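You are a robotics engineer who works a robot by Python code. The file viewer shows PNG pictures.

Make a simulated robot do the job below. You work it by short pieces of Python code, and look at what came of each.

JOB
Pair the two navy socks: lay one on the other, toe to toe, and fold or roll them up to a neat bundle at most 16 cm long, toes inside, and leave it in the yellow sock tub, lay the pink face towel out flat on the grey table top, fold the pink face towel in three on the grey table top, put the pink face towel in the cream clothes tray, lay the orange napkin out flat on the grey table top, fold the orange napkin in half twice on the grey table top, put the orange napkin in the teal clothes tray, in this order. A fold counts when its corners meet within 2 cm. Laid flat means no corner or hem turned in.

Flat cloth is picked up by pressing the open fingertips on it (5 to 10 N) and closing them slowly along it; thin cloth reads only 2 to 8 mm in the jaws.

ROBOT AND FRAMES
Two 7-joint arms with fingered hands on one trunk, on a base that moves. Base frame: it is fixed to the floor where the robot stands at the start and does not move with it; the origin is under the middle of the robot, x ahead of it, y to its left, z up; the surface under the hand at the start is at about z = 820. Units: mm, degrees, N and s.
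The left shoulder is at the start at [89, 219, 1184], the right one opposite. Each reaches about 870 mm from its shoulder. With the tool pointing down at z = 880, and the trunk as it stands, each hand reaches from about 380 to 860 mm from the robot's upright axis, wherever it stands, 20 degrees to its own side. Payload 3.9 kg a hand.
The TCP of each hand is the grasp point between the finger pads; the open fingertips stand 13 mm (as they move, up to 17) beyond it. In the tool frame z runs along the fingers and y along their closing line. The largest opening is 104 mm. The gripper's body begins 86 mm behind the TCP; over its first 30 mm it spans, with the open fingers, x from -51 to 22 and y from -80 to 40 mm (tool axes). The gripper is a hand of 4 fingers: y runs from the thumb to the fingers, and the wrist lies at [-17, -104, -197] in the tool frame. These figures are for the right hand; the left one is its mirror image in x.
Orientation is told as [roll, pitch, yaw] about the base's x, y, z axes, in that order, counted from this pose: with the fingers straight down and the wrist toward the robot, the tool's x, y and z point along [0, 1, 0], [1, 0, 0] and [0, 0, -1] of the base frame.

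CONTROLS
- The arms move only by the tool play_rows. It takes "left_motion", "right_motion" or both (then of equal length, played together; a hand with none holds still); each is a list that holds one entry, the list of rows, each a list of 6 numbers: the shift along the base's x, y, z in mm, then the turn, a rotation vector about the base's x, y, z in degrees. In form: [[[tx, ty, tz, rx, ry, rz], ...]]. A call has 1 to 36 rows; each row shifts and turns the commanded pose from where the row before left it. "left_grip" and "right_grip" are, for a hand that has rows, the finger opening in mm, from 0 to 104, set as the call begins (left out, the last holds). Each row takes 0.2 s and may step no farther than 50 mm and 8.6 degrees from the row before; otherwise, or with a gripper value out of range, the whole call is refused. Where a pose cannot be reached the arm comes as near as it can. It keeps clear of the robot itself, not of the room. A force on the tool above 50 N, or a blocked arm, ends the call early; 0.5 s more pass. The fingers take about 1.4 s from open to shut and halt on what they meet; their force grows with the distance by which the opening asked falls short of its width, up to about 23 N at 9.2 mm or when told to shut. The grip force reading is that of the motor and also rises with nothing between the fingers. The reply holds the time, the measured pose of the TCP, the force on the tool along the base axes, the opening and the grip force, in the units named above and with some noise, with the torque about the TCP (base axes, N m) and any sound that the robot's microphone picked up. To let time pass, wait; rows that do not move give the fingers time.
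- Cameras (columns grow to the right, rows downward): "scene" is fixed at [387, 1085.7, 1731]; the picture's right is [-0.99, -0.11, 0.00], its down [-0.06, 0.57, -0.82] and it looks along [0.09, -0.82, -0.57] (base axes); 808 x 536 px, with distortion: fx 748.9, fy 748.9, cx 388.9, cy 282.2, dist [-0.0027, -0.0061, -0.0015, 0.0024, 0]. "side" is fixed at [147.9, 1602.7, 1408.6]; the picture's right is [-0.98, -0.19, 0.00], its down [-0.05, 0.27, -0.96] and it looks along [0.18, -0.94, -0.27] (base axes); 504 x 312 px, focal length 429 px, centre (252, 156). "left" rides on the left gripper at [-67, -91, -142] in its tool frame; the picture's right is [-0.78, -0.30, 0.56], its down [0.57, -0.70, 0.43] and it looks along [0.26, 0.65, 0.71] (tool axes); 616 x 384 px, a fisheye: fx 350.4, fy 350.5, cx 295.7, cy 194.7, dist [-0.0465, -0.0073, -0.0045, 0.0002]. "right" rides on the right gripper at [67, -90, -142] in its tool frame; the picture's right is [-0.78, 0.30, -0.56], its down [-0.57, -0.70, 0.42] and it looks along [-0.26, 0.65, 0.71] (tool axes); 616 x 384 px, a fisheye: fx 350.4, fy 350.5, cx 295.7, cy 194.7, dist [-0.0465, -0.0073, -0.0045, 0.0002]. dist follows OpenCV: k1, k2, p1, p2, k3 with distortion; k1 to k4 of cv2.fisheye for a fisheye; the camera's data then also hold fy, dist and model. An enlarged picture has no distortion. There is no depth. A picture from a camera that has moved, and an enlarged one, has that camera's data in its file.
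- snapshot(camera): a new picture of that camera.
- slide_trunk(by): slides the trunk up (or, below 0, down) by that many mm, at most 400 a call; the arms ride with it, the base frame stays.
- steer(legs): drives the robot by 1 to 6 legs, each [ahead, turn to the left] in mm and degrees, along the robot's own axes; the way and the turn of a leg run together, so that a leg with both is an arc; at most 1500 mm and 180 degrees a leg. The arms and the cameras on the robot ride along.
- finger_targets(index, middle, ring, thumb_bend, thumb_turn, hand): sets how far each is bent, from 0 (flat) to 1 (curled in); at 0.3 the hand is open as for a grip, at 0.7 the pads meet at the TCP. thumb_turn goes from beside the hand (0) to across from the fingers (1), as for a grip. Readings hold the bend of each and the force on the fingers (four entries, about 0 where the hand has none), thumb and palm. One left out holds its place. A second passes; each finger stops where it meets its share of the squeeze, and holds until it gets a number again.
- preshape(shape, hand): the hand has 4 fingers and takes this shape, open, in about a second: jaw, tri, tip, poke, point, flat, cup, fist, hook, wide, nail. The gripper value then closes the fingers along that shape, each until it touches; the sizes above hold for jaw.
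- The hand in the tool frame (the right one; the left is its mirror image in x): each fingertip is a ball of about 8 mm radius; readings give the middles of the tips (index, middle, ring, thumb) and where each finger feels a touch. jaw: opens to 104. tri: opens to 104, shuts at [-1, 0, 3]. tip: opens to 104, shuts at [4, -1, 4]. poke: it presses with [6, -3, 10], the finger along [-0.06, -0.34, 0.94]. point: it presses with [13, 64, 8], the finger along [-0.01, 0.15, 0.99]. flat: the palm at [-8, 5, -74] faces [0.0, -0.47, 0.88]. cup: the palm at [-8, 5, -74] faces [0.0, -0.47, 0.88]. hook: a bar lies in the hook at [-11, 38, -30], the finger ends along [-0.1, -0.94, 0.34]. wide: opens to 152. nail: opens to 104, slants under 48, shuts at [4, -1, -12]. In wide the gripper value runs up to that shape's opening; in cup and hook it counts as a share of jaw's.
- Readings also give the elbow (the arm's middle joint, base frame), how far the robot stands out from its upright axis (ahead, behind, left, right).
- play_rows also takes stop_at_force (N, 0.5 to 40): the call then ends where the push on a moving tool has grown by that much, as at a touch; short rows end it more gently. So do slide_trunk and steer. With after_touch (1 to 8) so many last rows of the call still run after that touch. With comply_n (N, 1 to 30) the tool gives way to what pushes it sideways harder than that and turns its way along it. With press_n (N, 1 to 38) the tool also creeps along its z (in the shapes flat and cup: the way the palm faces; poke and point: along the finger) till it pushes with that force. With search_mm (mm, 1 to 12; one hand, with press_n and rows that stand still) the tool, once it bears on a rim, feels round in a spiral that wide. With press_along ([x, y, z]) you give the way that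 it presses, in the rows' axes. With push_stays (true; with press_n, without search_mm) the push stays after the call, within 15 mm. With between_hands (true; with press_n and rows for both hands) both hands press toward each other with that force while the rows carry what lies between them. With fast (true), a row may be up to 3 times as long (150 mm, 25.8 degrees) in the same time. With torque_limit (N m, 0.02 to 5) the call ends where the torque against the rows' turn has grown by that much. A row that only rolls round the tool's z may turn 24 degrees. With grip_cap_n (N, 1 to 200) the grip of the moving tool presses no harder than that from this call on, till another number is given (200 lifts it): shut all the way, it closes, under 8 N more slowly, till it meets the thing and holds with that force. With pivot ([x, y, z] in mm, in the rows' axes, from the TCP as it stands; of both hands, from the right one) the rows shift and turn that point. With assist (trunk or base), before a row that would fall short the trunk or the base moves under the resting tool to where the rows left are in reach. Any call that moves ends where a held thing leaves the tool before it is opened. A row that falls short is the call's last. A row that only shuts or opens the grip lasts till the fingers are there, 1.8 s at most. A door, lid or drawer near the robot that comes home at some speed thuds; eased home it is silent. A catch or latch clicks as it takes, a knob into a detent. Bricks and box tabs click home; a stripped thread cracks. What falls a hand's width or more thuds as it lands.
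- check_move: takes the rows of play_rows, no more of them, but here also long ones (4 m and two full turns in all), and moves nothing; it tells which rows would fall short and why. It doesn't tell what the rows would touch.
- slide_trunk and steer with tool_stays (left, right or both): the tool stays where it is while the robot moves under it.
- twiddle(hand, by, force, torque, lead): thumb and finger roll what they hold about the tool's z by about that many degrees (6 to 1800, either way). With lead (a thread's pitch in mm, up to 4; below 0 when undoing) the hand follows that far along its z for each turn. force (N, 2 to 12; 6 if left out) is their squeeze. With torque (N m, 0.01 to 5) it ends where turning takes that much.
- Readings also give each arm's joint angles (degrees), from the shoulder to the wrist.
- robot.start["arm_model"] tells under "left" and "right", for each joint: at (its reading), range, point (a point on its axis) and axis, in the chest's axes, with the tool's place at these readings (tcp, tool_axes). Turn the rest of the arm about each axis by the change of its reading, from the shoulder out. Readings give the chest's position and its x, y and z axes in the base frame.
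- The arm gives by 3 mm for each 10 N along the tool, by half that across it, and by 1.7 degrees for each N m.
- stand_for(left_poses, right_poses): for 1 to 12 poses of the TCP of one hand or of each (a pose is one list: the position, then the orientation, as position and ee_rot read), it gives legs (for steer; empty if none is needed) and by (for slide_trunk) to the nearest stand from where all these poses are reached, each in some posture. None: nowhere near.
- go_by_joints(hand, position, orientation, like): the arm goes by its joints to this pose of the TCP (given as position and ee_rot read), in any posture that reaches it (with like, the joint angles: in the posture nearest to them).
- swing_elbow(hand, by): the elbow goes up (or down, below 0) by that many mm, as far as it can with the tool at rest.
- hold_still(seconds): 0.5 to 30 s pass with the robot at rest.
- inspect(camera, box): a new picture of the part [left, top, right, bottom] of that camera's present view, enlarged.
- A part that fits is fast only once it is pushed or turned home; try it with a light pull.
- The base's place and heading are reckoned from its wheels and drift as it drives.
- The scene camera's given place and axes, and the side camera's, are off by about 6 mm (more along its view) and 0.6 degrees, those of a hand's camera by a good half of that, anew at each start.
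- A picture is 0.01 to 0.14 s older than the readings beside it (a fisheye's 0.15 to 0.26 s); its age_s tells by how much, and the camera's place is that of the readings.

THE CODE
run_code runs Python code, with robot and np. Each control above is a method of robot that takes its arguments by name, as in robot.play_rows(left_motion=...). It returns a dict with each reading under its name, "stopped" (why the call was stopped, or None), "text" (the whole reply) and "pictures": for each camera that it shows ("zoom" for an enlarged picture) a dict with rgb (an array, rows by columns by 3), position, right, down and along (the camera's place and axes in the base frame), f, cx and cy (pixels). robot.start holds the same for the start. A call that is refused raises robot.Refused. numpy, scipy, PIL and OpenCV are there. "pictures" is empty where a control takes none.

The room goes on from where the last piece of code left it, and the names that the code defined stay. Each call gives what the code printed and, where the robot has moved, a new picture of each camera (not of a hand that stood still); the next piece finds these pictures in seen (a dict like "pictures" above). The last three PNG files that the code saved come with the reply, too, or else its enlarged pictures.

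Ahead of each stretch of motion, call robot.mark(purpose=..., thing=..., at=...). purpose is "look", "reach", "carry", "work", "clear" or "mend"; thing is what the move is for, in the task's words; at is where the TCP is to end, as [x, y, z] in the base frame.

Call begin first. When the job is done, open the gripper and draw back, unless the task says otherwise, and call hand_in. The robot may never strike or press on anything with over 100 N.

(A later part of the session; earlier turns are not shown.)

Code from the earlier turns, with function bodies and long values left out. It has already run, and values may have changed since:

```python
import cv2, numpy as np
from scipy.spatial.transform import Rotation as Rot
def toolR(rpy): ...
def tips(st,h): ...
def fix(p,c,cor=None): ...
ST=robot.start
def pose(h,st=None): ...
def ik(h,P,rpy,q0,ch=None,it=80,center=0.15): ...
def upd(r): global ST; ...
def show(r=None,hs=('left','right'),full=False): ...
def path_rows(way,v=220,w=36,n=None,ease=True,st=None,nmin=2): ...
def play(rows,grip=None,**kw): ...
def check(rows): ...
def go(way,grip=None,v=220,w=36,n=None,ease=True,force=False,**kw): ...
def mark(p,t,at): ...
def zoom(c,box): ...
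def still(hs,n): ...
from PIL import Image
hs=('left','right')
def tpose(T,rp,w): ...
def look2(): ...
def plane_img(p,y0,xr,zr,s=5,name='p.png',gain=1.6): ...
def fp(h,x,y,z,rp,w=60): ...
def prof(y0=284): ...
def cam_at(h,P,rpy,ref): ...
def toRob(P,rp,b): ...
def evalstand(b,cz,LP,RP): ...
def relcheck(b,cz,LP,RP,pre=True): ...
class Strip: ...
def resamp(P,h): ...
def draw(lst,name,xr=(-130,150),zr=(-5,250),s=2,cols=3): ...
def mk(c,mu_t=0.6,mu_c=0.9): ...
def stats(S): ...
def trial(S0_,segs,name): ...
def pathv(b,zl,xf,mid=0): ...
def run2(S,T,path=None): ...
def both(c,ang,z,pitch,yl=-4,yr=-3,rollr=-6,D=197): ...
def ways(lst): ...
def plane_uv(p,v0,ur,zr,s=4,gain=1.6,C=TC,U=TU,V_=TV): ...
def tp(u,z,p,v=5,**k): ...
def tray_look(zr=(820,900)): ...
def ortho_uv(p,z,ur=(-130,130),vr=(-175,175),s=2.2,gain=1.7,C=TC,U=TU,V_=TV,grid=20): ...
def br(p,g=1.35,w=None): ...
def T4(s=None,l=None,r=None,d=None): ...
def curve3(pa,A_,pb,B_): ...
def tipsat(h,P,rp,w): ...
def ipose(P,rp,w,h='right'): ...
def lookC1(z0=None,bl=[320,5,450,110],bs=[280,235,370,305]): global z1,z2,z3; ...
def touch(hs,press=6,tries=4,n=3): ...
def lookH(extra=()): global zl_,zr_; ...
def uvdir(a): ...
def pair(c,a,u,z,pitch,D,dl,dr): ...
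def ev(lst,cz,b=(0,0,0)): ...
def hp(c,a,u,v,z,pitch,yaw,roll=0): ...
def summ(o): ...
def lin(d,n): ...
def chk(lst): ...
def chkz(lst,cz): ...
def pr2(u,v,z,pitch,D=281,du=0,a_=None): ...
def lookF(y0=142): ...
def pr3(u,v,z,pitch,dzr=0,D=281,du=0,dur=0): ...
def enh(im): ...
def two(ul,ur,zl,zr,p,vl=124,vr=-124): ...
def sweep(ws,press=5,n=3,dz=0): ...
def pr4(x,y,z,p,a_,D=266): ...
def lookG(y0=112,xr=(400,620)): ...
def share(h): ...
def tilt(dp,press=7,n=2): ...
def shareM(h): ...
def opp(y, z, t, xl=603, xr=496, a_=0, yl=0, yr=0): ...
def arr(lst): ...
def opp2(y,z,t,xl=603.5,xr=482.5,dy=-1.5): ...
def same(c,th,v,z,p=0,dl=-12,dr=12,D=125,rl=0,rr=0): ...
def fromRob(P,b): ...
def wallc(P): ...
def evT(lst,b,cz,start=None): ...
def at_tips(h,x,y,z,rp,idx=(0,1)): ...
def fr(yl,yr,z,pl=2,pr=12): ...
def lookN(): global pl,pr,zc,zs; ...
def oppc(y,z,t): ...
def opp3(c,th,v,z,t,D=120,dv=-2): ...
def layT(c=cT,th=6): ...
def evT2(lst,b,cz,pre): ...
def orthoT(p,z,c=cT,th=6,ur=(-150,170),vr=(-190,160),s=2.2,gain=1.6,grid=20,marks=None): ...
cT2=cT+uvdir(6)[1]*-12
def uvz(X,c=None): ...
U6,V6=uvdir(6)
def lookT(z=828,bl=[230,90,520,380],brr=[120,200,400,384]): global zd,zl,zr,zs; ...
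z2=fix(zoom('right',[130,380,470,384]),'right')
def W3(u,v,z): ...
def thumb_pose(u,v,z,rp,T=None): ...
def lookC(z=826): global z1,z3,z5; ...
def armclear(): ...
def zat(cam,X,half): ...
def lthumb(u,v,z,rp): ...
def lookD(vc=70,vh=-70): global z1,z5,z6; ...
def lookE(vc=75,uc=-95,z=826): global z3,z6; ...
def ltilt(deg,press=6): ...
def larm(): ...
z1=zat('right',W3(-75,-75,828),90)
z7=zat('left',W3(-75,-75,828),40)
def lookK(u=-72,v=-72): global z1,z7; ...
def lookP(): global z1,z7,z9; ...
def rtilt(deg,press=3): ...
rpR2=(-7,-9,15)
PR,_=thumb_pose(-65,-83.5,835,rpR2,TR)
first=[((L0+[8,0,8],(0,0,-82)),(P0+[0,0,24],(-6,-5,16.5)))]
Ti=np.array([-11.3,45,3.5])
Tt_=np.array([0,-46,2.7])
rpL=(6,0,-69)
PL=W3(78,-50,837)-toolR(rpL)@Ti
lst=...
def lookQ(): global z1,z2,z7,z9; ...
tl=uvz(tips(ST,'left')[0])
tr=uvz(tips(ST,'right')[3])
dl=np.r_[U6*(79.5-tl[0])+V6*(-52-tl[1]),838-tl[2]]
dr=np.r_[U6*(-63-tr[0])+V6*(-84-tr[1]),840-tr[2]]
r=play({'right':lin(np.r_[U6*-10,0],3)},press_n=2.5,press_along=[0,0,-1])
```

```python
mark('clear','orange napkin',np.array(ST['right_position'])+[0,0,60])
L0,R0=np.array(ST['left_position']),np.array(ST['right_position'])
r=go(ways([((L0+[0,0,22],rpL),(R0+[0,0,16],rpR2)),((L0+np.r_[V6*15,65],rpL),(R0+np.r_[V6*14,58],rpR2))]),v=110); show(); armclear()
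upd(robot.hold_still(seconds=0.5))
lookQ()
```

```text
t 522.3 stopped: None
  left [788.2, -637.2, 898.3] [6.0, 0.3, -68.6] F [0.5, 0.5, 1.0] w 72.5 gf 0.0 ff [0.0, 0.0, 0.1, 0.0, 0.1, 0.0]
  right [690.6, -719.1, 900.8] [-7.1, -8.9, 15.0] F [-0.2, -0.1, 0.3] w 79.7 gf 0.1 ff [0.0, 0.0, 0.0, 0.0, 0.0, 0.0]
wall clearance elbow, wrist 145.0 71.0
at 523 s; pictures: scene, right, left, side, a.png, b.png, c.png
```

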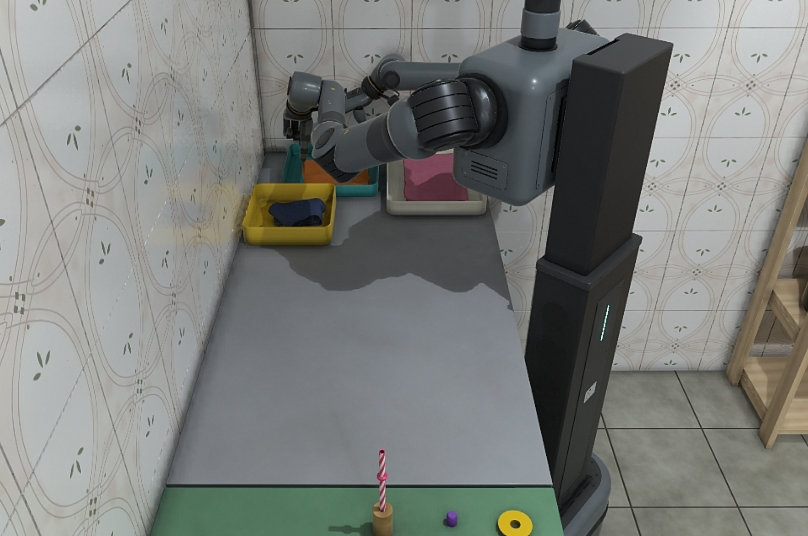

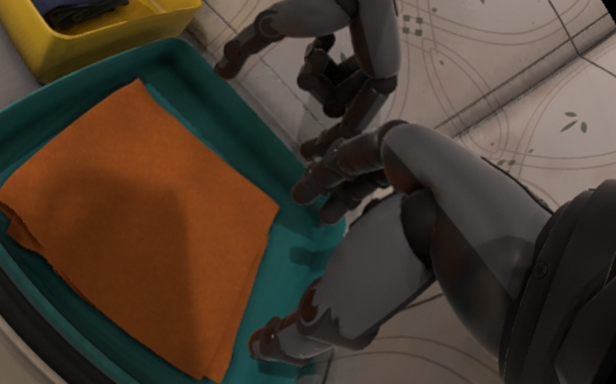

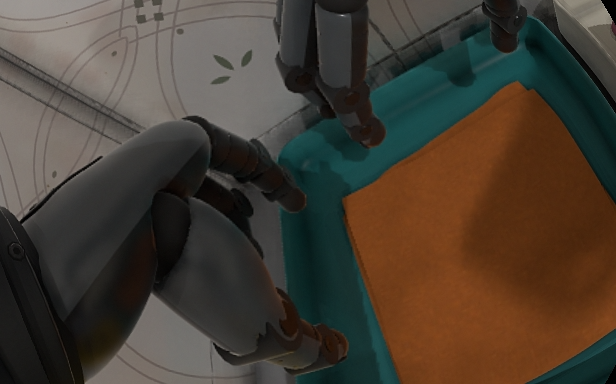

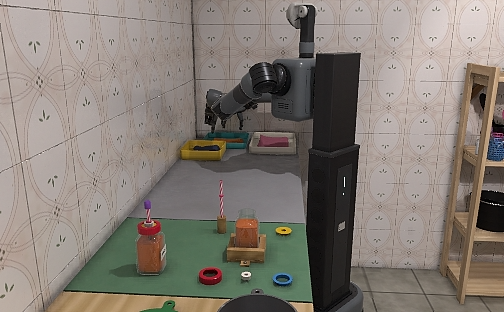

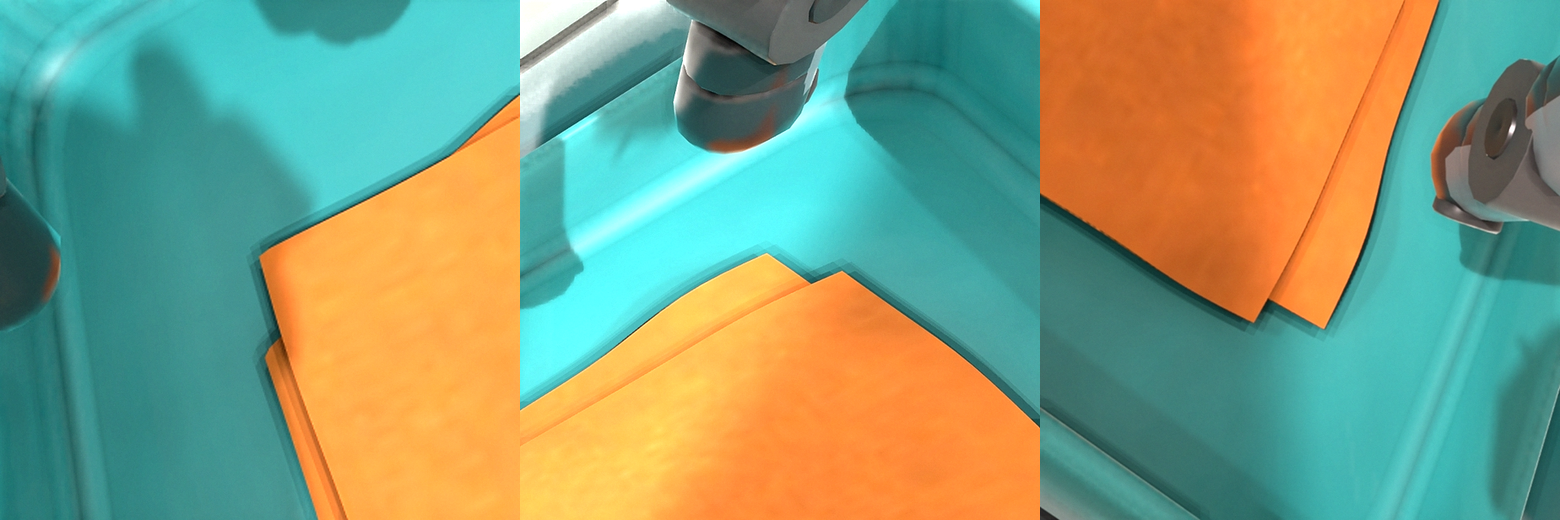

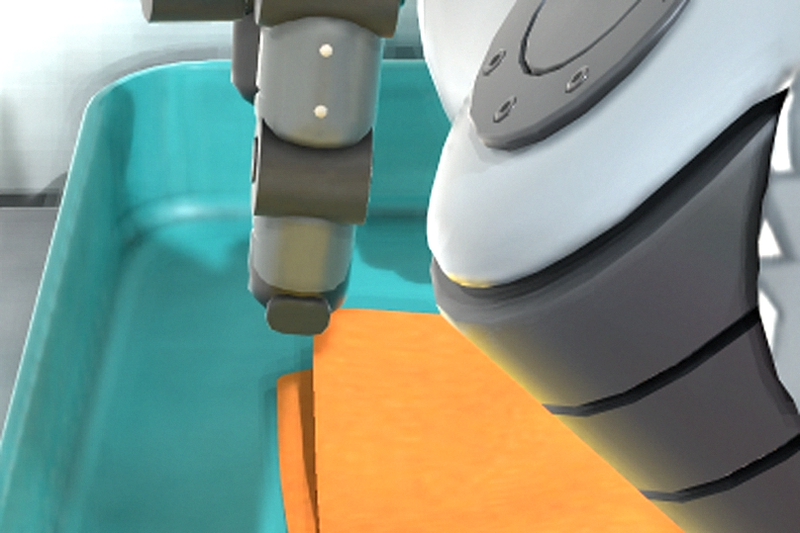

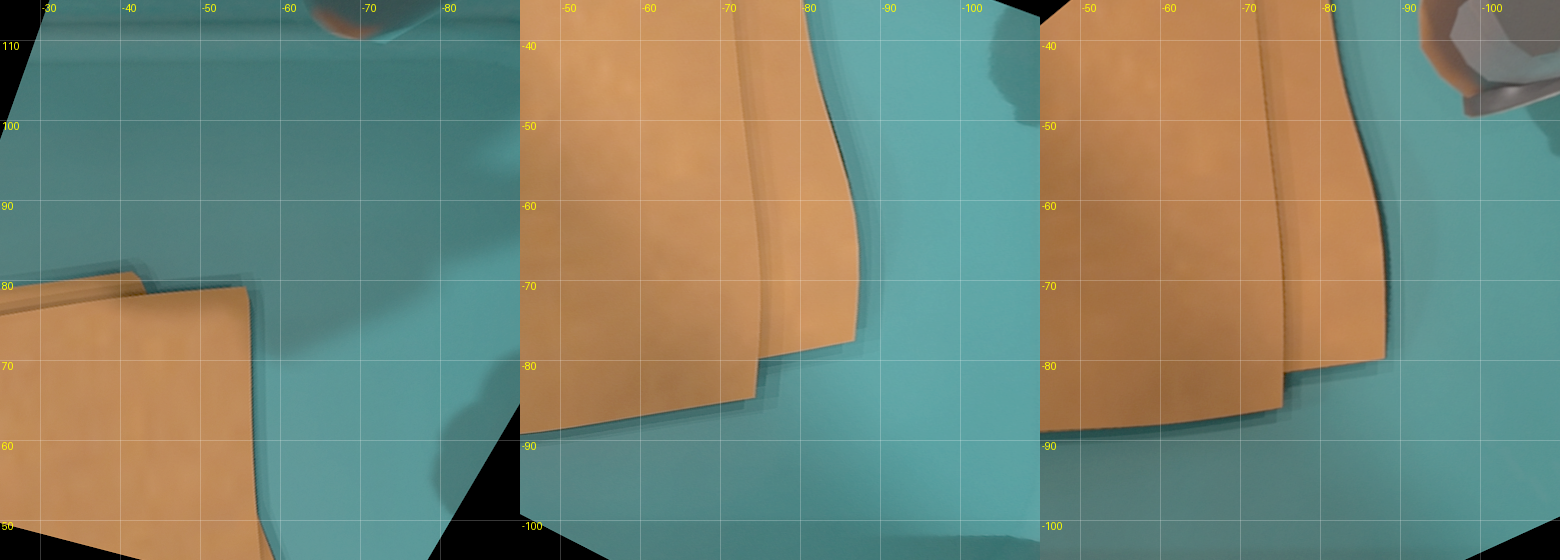

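```python
rpLk=(0,-4,18);PLk=W3(-55,-33,897)
print('cam',uvz(PLk+toolR(rpLk)@[-67,-91,-142]),'wrist',uvz(PLk+toolR(rpLk)@[17,-104,-197]))
Rrest=(W3(-305,30,1005),(0,0,-15))
print(toRob(*Rrest,ST['robot x, y, heading']))
lst=[((W3(60,15,915),(4,0,-55)),(W3(-120,-35,950),(-4,-5,8))),((W3(10,-10,915),(0,-2,-10)),(W3(-260,20,1000),(0,0,-10))),((PLk,rpLk),Rrest)]
print(chk(lst))
ch=np.array([0,0,ST['chest position'][2]]);b=ST['robot x, y, heading']
for i,h in enumerate(hs):
    q=ST[h+'_joint angles']
    for x in lst:
        p,r_=toRob(*x[i],b);q,e,m,Ps=ik(h,p,r_,q,ch);Pw=fromRob(Ps,b);print(h,round(e,1),round(m),np.round(wallc(Pw[3:5])[0]),np.round(wallc(Pw[5:])[0]),uvz(Pw[3]))
```

```text
cam [-149916.6 -121388.5 -135458.5] wrist [-120239.6  -97356.6 -108456.2]
(array([ 417.8, -259.7, 1005. ]), array([ 0. ,  0. , 20.2]))
(14, False, "left hand would fall short: row 12, 13, 14 (row 12: the arm would meet the robot's body; short by 8.0 mm and 3.0 degrees; no clear posture reaches the last pose from here; it does with the base 100.0 mm ahead and 0.0 to the left and the trunk moved by -300.0; it does with the tool turned by [-27.0, 14.0, -2.0] degrees about the base axes; with assist the robot looks for a place from which the rows are in reach)\nleft fingertips at the last pose, as now bent (base frame): [[705.0, -690.0, 897.0], [650.0, -685.0, 944.0], [641.0, -668.0, 952.0], [618.0, -707.0, 892.0]]\nright fingertips at the last pose, as now bent (base frame): [[454.0, -657.0, 1001.0], [449.0, -679.0, 1001.0], [443.0, -701.0, 1005.0], [358.0, -643.0, 1002.0]]")
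Traceback (most recent call last):
  File "code287", line 11, in <module>
    p,r_=toRob(*x[i],b);q,e,m,Ps=ik(h,p,r_,q,ch);Pw=fromRob(Ps,b);print(h,round(e,1),round(m),np.round(wallc(Pw[3:5])[0]),np.round(wallc(Pw[5:])[0]),uvz(Pw[3]))
                                 ~~^^^^^^^^^^^^^
  File "code9", line 23, in ik
    e=np.concatenate([(np.array(P)-p)/300,Rot.from_matrix(Rt@R.T).as_rotvec()])
                                          ~~~~~~~~~~~~~~~^^^^^^^^
ValueError: Expected `matrix` to have shape (3, 3) or (N, 3, 3), got (3,)
at 523 s; pictures: scene, side
```

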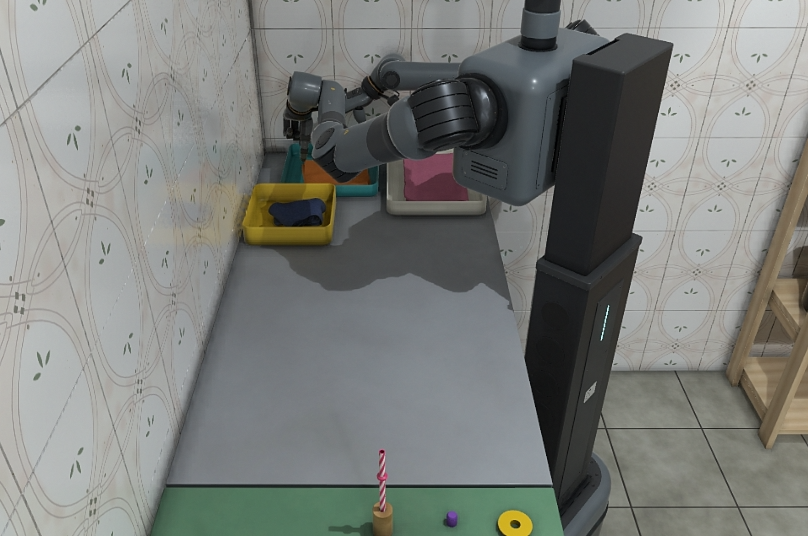

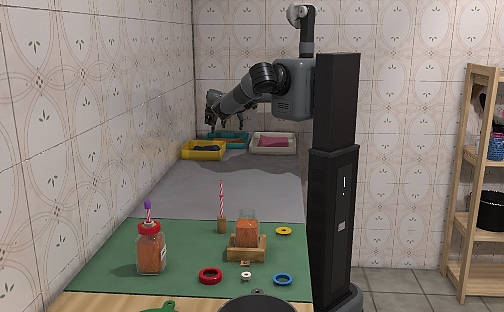

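```python
R0=np.array([[0,1,0],[1,0,0],[0,0,-1.]])
print(uvz(tips(ST,'left')[0]),uvz(tips(ST,'right')[3]))
for nm,PLk,rpLk in [('a',W3(-10,-30,915),(0,10,8)),('b',W3(-20,-20,930),(12,10,0)),('c',W3(0,-15,930),(20,10,-15)),('d',W3(-30,-5,930),(28,10,-25)),('e',W3(-10,-40,915),(0,0,5))]:
    lst=[((W3(60,15,915),(4,0,-55)),(W3(-120,-35,950),(-4,-5,8))),((W3(30,0,920),(rpLk[0]/2,3,-35)),(W3(-260,20,1000),(0,0,-10))),((PLk,rpLk),Rrest)]
    c=chk(lst);print(nm,'cam',uvz(PLk+toolR(rpLk)@[-67,-91,-142]),'wrist',uvz(PLk+toolR(rpLk)@[17,-104,-197]),c[1],c[2][:150])
```

```text
[ 80.  -34.3 893.7] [-74.4 -70.1 890.8]
a cam [ -72.6  -99.2 1070.6] wrist [ -78.8  -15.4 1127.1] False left hand would fall short: row 13, 14 (row 13: the arm is stretched; short by 4.0 mm and 3.0 degrees; no clear posture reaches the last pose from her
b cam [ -97.5 -107.4 1068.9] wrist [ -90.5  -37.1 1141.3] False left hand would fall short: row 11, 12, 13 (row 11: the arm is stretched; short by 5.0 mm and 3.0 degrees; no clear posture reaches the last pose from
c cam [-105.7  -93.9 1054.6] wrist [ -83.1  -38.2 1136.1] False left hand would fall short: row 9, 10 (row 9: the arm is stretched; short by 7.0 mm and 5.0 degrees; no clear posture reaches the last pose from here;
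d cam [-157.6  -75.1 1038.3] wrist [-130.6  -34.9 1127.2] False left hand would fall short: row 8, 9 (row 8: the arm is stretched; short by 8.0 mm and 2.0 degrees; no clear posture reaches the last pose from here; 
e cam [-102.2 -105.4 1057. ] wrist [-113.7  -21.2 1112. ] False left hand would fall short: row 12, 13 (row 12: the arm is stretched; short by 4.0 mm and 3.0 degrees; no clear posture reaches the last pose from her
at 523 s; pictures: scene, side
```

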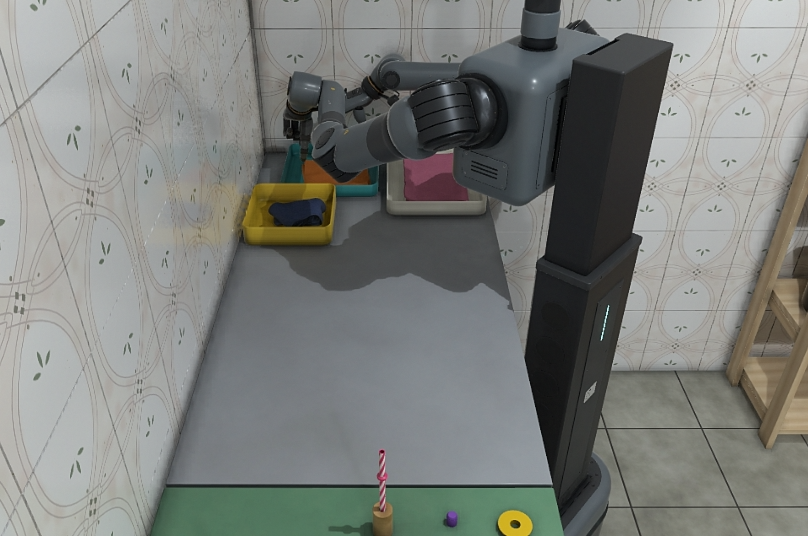

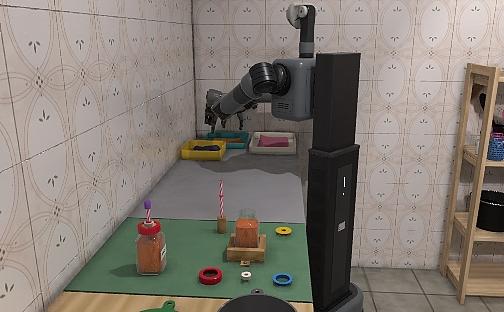

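```python
Rl=[(W3(-27,-45,912),(-5,12,35)),(W3(-26,-42,908),(0,22,70)),(W3(-25,-62,888),(0,21,111))]
Ll=[(W3(72,35,920),(4,0,-71)),(W3(68,62,942),(2,0,-73)),(W3(65,78,952),(0,0,-74))]
print('cam',uvz(Rl[-1][0]+toolR(Rl[-1][1])@[67,-90,-142]))
rows=path_rows({'left':Ll,'right':Rl},v=120,w=38);print(len(rows['right']),check(rows)[0])
ch=np.array([0,0,ST['chest position'][2]]);b=ST['robot x, y, heading'];q=ST['right_joint angles'];P,Rr=pose('right');o=[]
for w_ in rows['right']:
    P=P+w_[:3];Rr=Rot.from_rotvec(w_[3:],degrees=True)*Rr
    p,r_=toRob(P,Rr.as_euler('xyz',degrees=True),b);q,e,m,Ps=ik('right',p,r_,q,ch,it=30);Pw=fromRob(Ps,b);o.append((round(e),int(m),int(wallc(Pw[3:5])[0]),int(wallc(Pw[5:])[0])))
print(o)
```

```text
cam [ -81.1 -111.3 1052.8]
18 False
[(0, 57, 145, 73), (0, 59, 143, 73), (0, 61, 141, 73), (0, 55, 141, 73), (0, 50, 142, 75), (0, 47, 144, 74), (0, 44, 146, 73), (0, 41, 150, 73), (0, 38, 155, 75), (0, 36, 161, 77), (0, 34, 167, 79), (0, 32, 170, 78), (0, 31, 174, 76), (0, 29, 180, 74), (0, 26, 191, 71), (4, 26, 192, 71), (8, 25, 191, 70), (9, 25, 191, 70)]
at 523 s; pictures: scene, side
```

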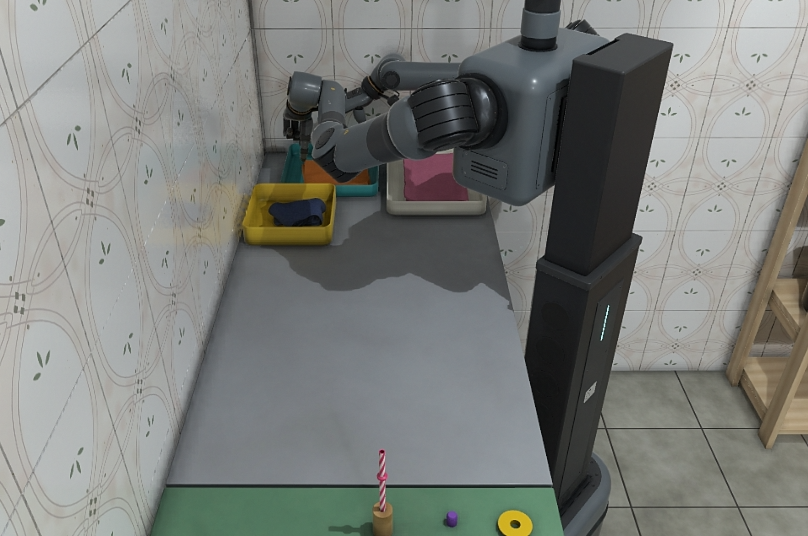

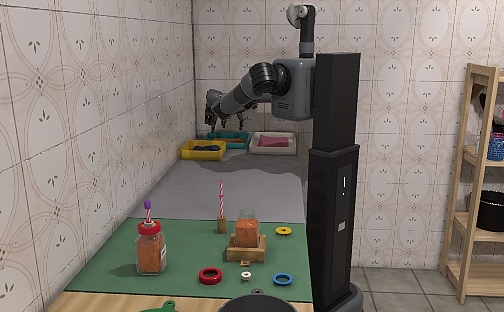

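```python
Rl=[(W3(-38,-45,912),(-5,12,35)),(W3(-55,-42,908),(0,22,70)),(W3(-70,-64,890),(0,21,109))]
rows=path_rows({'left':Ll,'right':Rl},v=120,w=38);ok,t=check(rows);print(ok,t[:200])
if ok:
    mark('look','corners of the orange napkin',Rl[-1][0])
    r=play(rows); show(); armclear()
    z9=zat('right',W3(-72,-84,828),60);print(uvz(z9['position']))
    Image.fromarray(br(z9,2.0,1000)).save('a.png')
    Image.fromarray(orthoT(z9,826,cT2,ur=(-105,-30),vr=(-110,-50),s=12,gain=1.9,grid=10)).save('c.png')
```

```text
True every row is in reach
left fingertips at the last pose, as now bent (base frame): [[770.0, -615.0, 949.0], [778.0, -564.0, 999.0], [795.0, -555.0, 1007.0], [756.0, -527.0, 950.0]]
right fingertips at 
t 526.7 stopped: None
  left [769.4, -571.2, 953.0] [0.2, 0.1, -73.9] F [0.6, -0.2, -0.2] w 72.5 gf 0.1 ff [0.0, 0.1, 0.0, 0.0, 0.0, 0.1]
  right [648.3, -724.7, 891.0] [-0.4, 20.9, 108.8] F [0.3, 0.4, -0.4] w 79.7 gf 0.1 ff [0.0, 0.1, 0.1, 0.1, 0.0, 0.0]
wall clearance elbow, wrist 150.0 58.0
[-131.4 -113.8 1061.5]
at 527 s; pictures: scene, right, left, side, a.png, c.png
```

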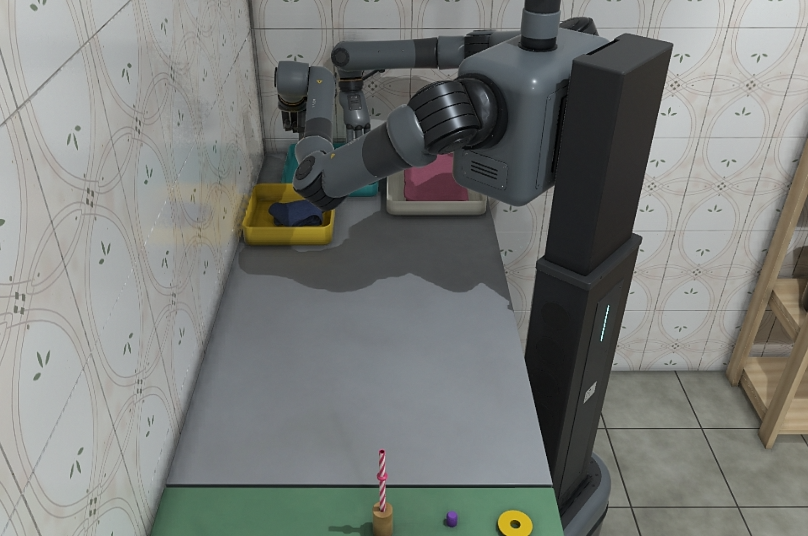

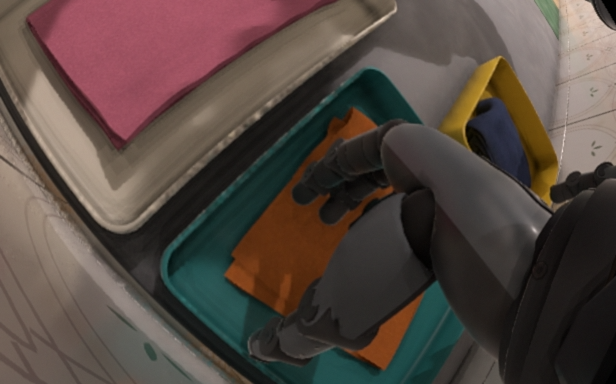

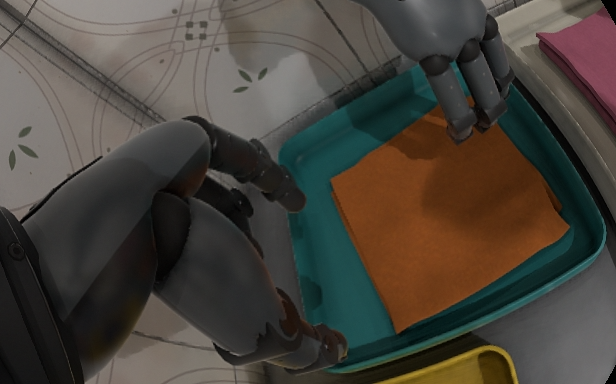

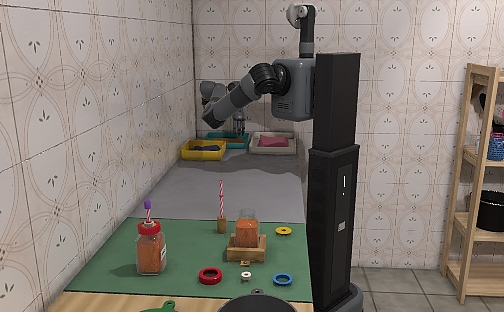

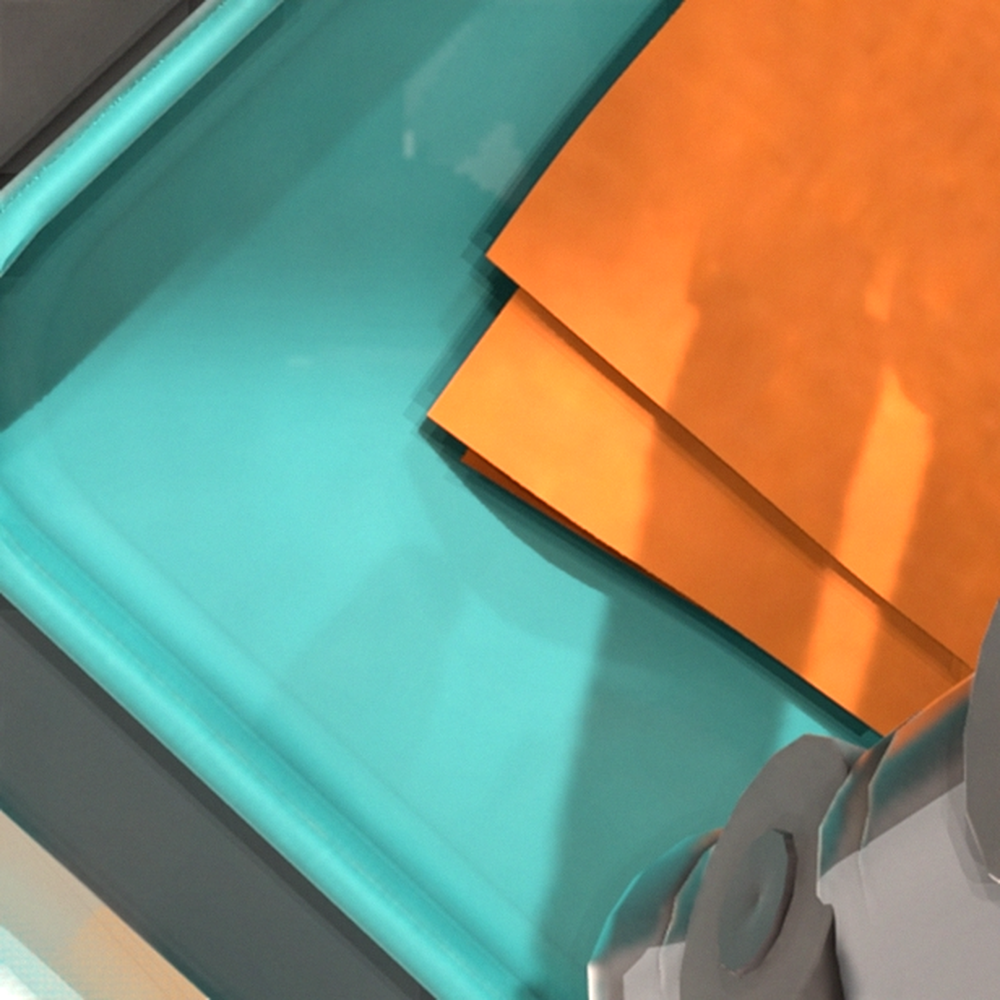

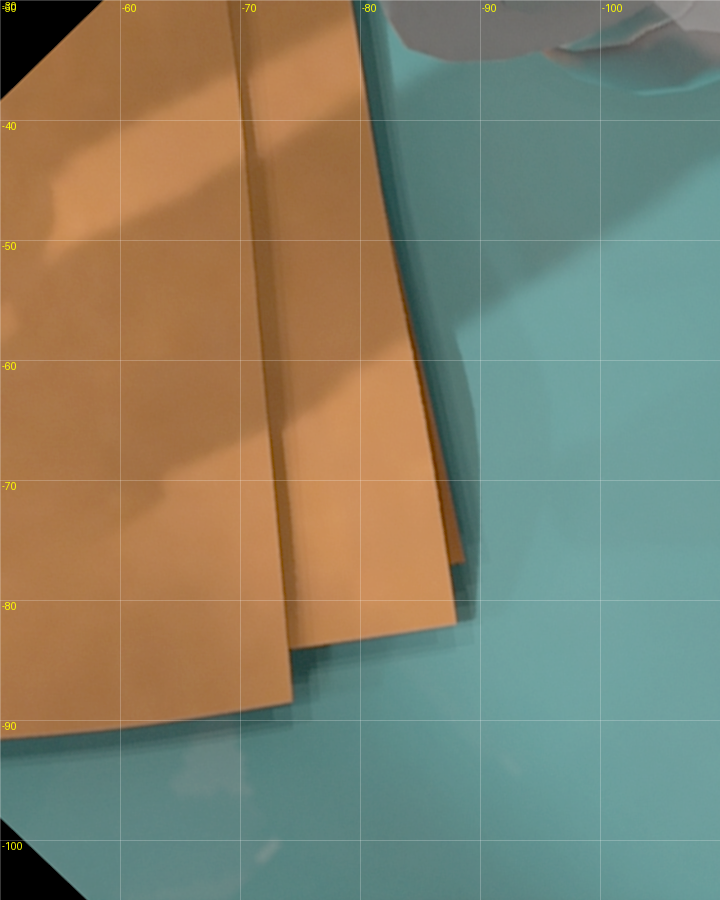

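```python
z3=zat('left',W3(-95,65,828),45);z6=zat('right',W3(-95,65,828),35)
Image.fromarray(np.hstack([br(z3,2.2,750),br(z6,2.2,750)])).save('a.png')
Image.fromarray(np.hstack([orthoT(p,826,cT2,ur=(-120,-60),vr=(25,100),s=9,gain=1.9,grid=10) for p in (z3,z6)])).save('c.png');print(uvz(z3['position']))
```

```text
[ -14.9  153.2 1092.3]
at 527 s; pictures: a.png, c.png
```

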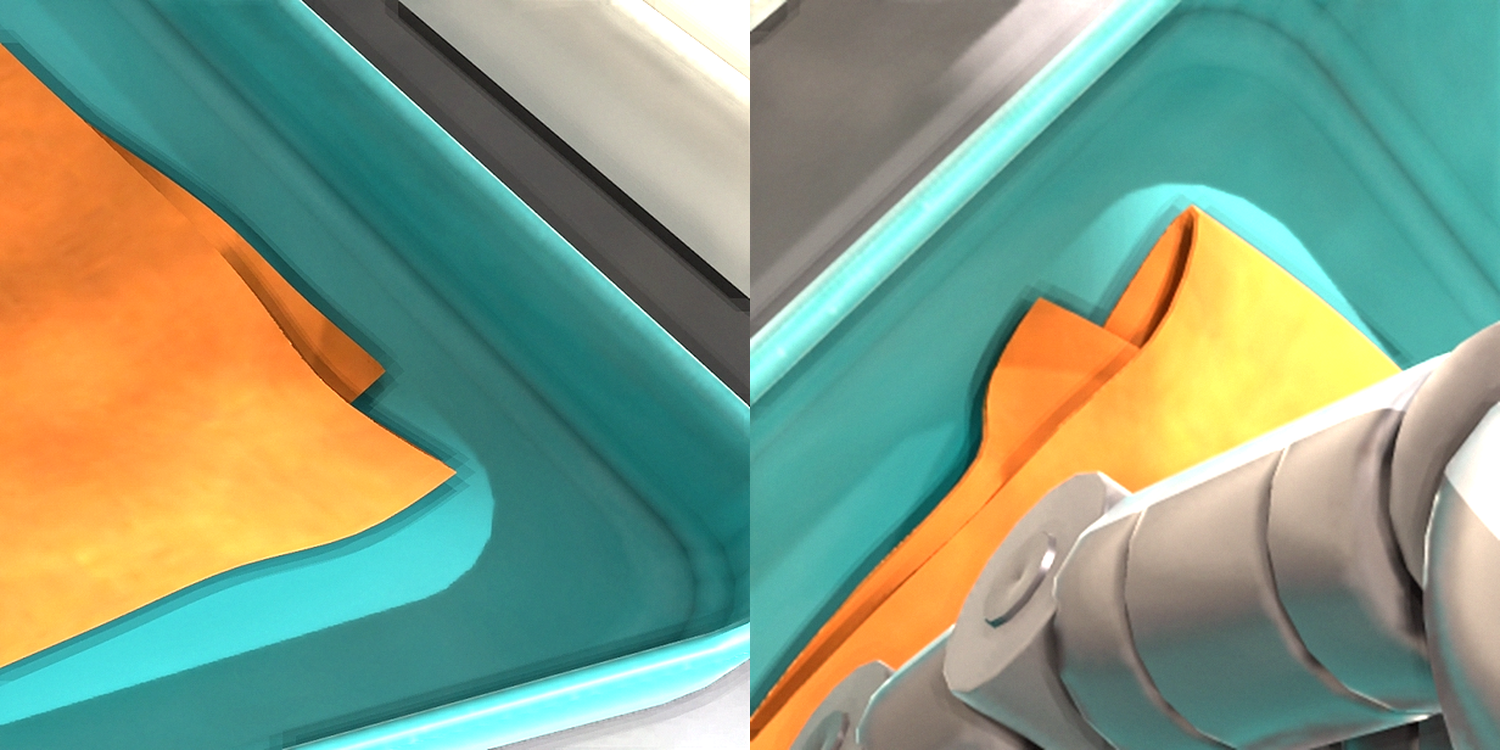

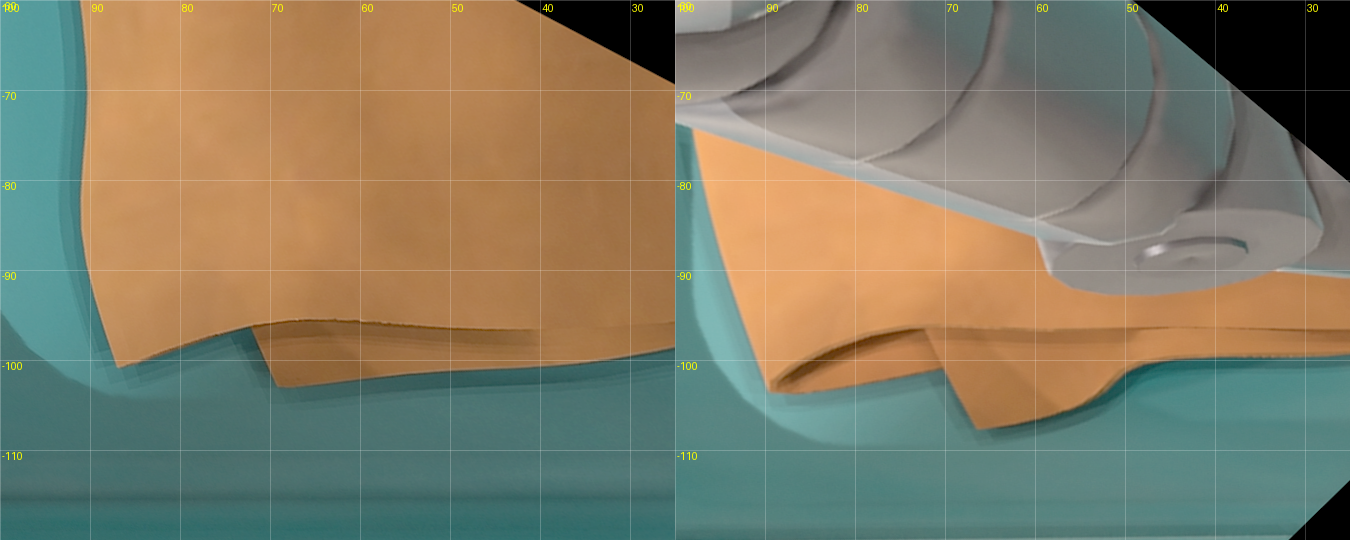

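```python
from PIL import Image
for c in ['scene','left','right']:
    r=robot.snapshot(camera=c)
    p=r['pictures'][c]
    Image.fromarray(p['rgb']).save(f'/tmp/s_{c}.png')
print(r['text'][:1500])
```

```text
taken
at 527 s; pictures: s_scene.png, s_left.png, s_right.png
```

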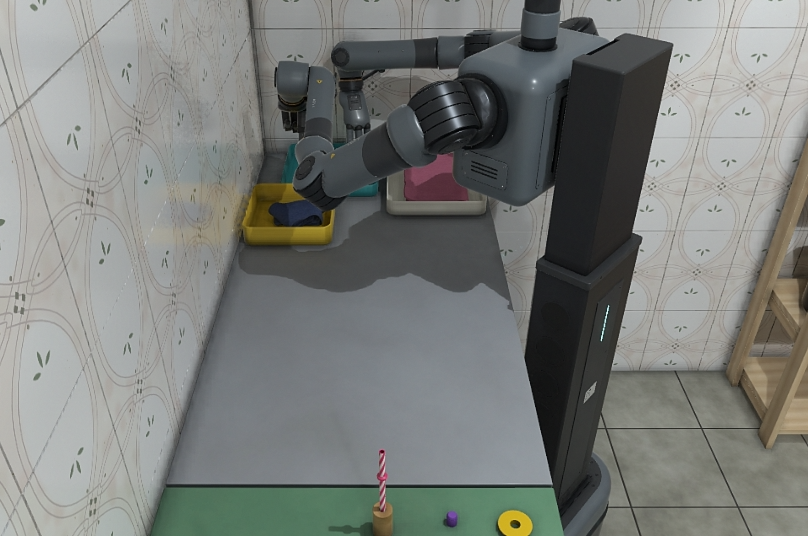

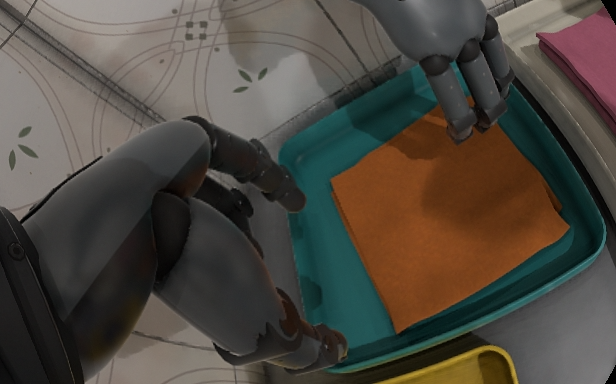

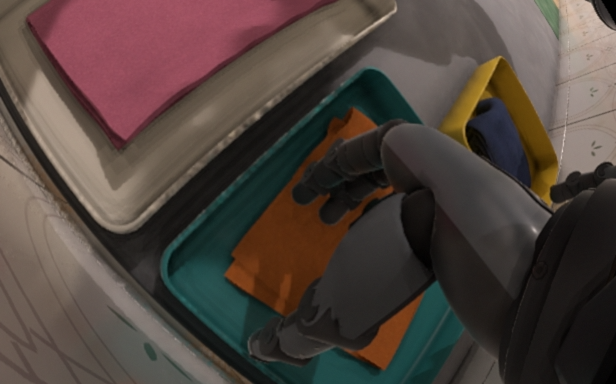

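```python
r=robot.inspect(camera='left',box=[310,70,600,350]); pz=r['pictures']['zoom']
Image.fromarray(np.clip(pz['rgb'].astype(float)*1.5,0,255).astype(np.uint8)).save('/tmp/a1.png')
r=robot.inspect(camera='right',box=[200,90,400,330]); pz2=r['pictures']['zoom']
Image.fromarray(np.clip(pz2['rgb'].astype(float)*1.9,0,255).astype(np.uint8)).save('/tmp/a2.png')
r=robot.inspect(camera='right',box=[290,95,390,175]); pz3=r['pictures']['zoom']
Image.fromarray(np.clip(pz3['rgb'].astype(float)*1.9,0,255).astype(np.uint8)).save('/tmp/a3.png')
print(pz['rgb'].shape,pz2['rgb'].shape)
```

```text
(616, 616, 3) (616, 616, 3)
at 527 s; pictures: a1.png, a2.png, a3.png
```

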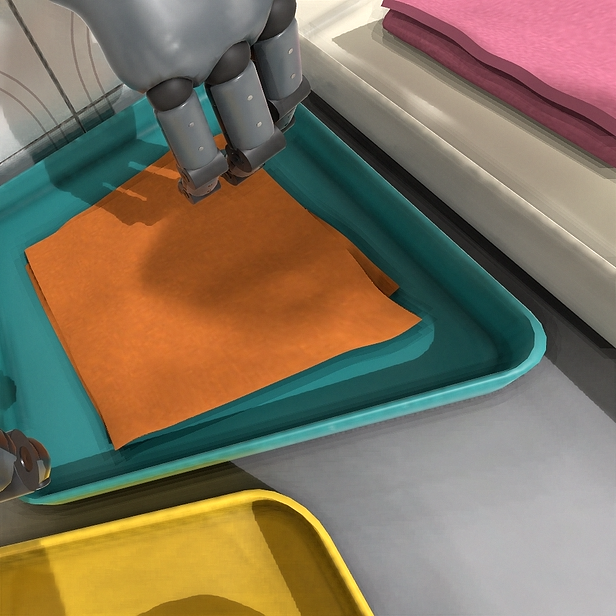

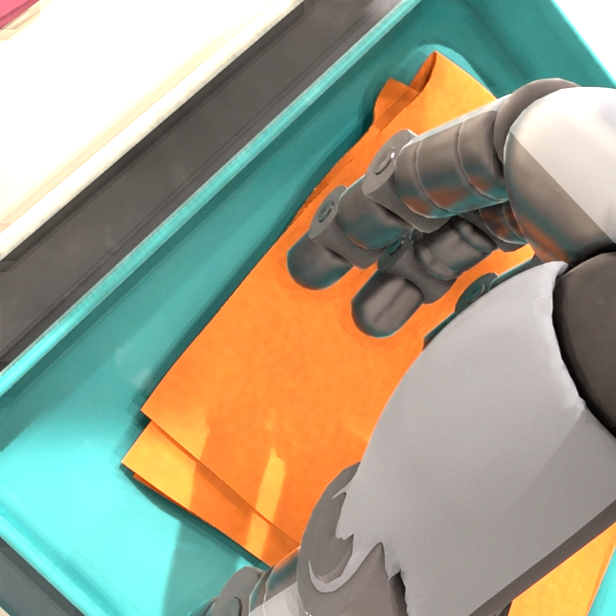

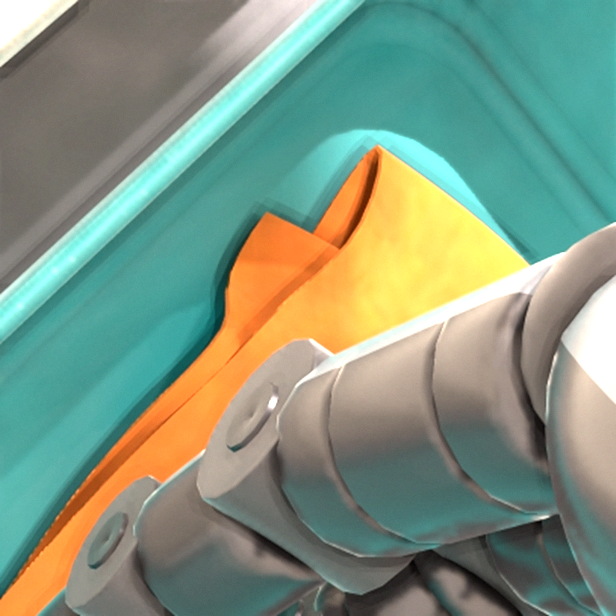

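```python
import io
show(full=True)
print('tips L',np.round([uvz(t) for t in tips(ST,'left')],1))
print('tips R',np.round([uvz(t) for t in tips(ST,'right')],1))
print(ST['left_bend'],ST['right_bend'])
armclear()
```

```text
t 526.7 stopped: None
  left [769.4, -571.2, 953.0] [0.2, 0.1, -73.9] F [0.6, -0.2, -0.2] w 72.5 gf 0.1 ff [0.0, 0.1, 0.0, 0.0, 0.0, 0.1]
     q [47.0, 22.8, -38.4, 84.7, 41.9, -69.0, 9.3] elbow [631.7, -146.8, 1071.3] tips [[-10.6, 42.2, 3.3], [11.0, -3.8, -45.7], [30.2, -7.4, -53.5], [0.2, -45.2, 2.9]]
  right [648.3, -724.7, 891.0] [-0.4, 20.9, 108.8] F [0.3, 0.4, -0.4] w 79.7 gf 0.1 ff [0.0, 0.1, 0.1, 0.1, 0.0, 0.0]
     q [66.5, 31.8, -59.9, 55.0, 87.4, -90.9, -111.5] elbow [336.0, -645.1, 1163.1] tips [[10.9, 46.8, 4.3], [-11.0, 48.7, 4.4], [-34.5, 47.8, 0.0], [0.2, -48.8, 2.6]]
tips L [[  63.5   32.8  949.6]
 [  76.5   81.8  998.7]
 [  94.7   88.7 1006.6]
 [  58.8  120.7  950.2]]
tips R [[ -89.9  -25.1  870.2]
 [ -69.   -18.5  869.6]
 [ -46.3  -12.5  874.2]
 [ -59.9 -109.2  906. ]]
[0.43, 0.93, 0.95, 0.42, 0.99] [0.39, 0.39, 0.39, 0.39, 0.99]
wall clearance elbow, wrist 150.0 58.0
at 527 s; pictures: none, as the robot has not moved
```

```python
def idx_pose(u,v,z,rp,T): return (W3(u,v,z)-toolR(rp)@np.array(T,float),rp)
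TR=[0.2,-51.3,2.3]; TL=[-11.8,57,3]
rpR=(-7,-9,12); rpL=(0,5,-82)
planQ=[((W3(15,88,955),(0,1,-76)),(W3(-55,-42,908),(0,22,70))),
       ((W3(-45,100,945),(0,3,-79)),(W3(-38,-45,912),(-5,12,35))),
       (idx_pose(-101,60,890,rpL,TL),thumb_pose(-86,-68,872,(-7,-6,15),TR)),
       (idx_pose(-103,60,852,rpL,TL),thumb_pose(-87,-68,846,rpR,TR))]
print(chk(planQ))
for a,b in planQ: print(np.round(uvz(a[0])),np.round(uvz(b[0])))
pL,_=planQ[-1][0]
print('left thumb',np.round(uvz(pL+toolR(rpL)@np.array([0,-58,1]))))
pR,_=planQ[-1][1]
print('right fingers',[np.round(uvz(pR+toolR(rpR)@np.array(t))) for t in ([11,50,4],[-11,51,4],[-35,50,0])],'cam',np.round(uvz(pR+toolR(rpR)@np.array([67,-90,-142]))))
p=fix(robot.snapshot(camera='left')['pictures']['left'],'left')
Image.fromarray(np.hstack([orthoT(p,z,cT2,ur=(-170,120),vr=(-130,230),s=2.0,gain=1.9,grid=20) for z in (826,880)])).save('c.png')
```

```text
(13, True, '')
[ 15.  88. 955.] [-55. -42. 908.]
[-45. 100. 945.] [-38. -45. 912.]
[-91. 117. 898.] [-36. -60. 880.]
[-93. 117. 860.] [-37. -63. 856.]
left thumb [-95. 175. 864.]
right fingers [array([ 12., -47., 859.]), array([ 15., -69., 862.]), array([ 15., -92., 868.])] cam [-155.    9.  973.]
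at 527 s; pictures: scene, side, c.png
```

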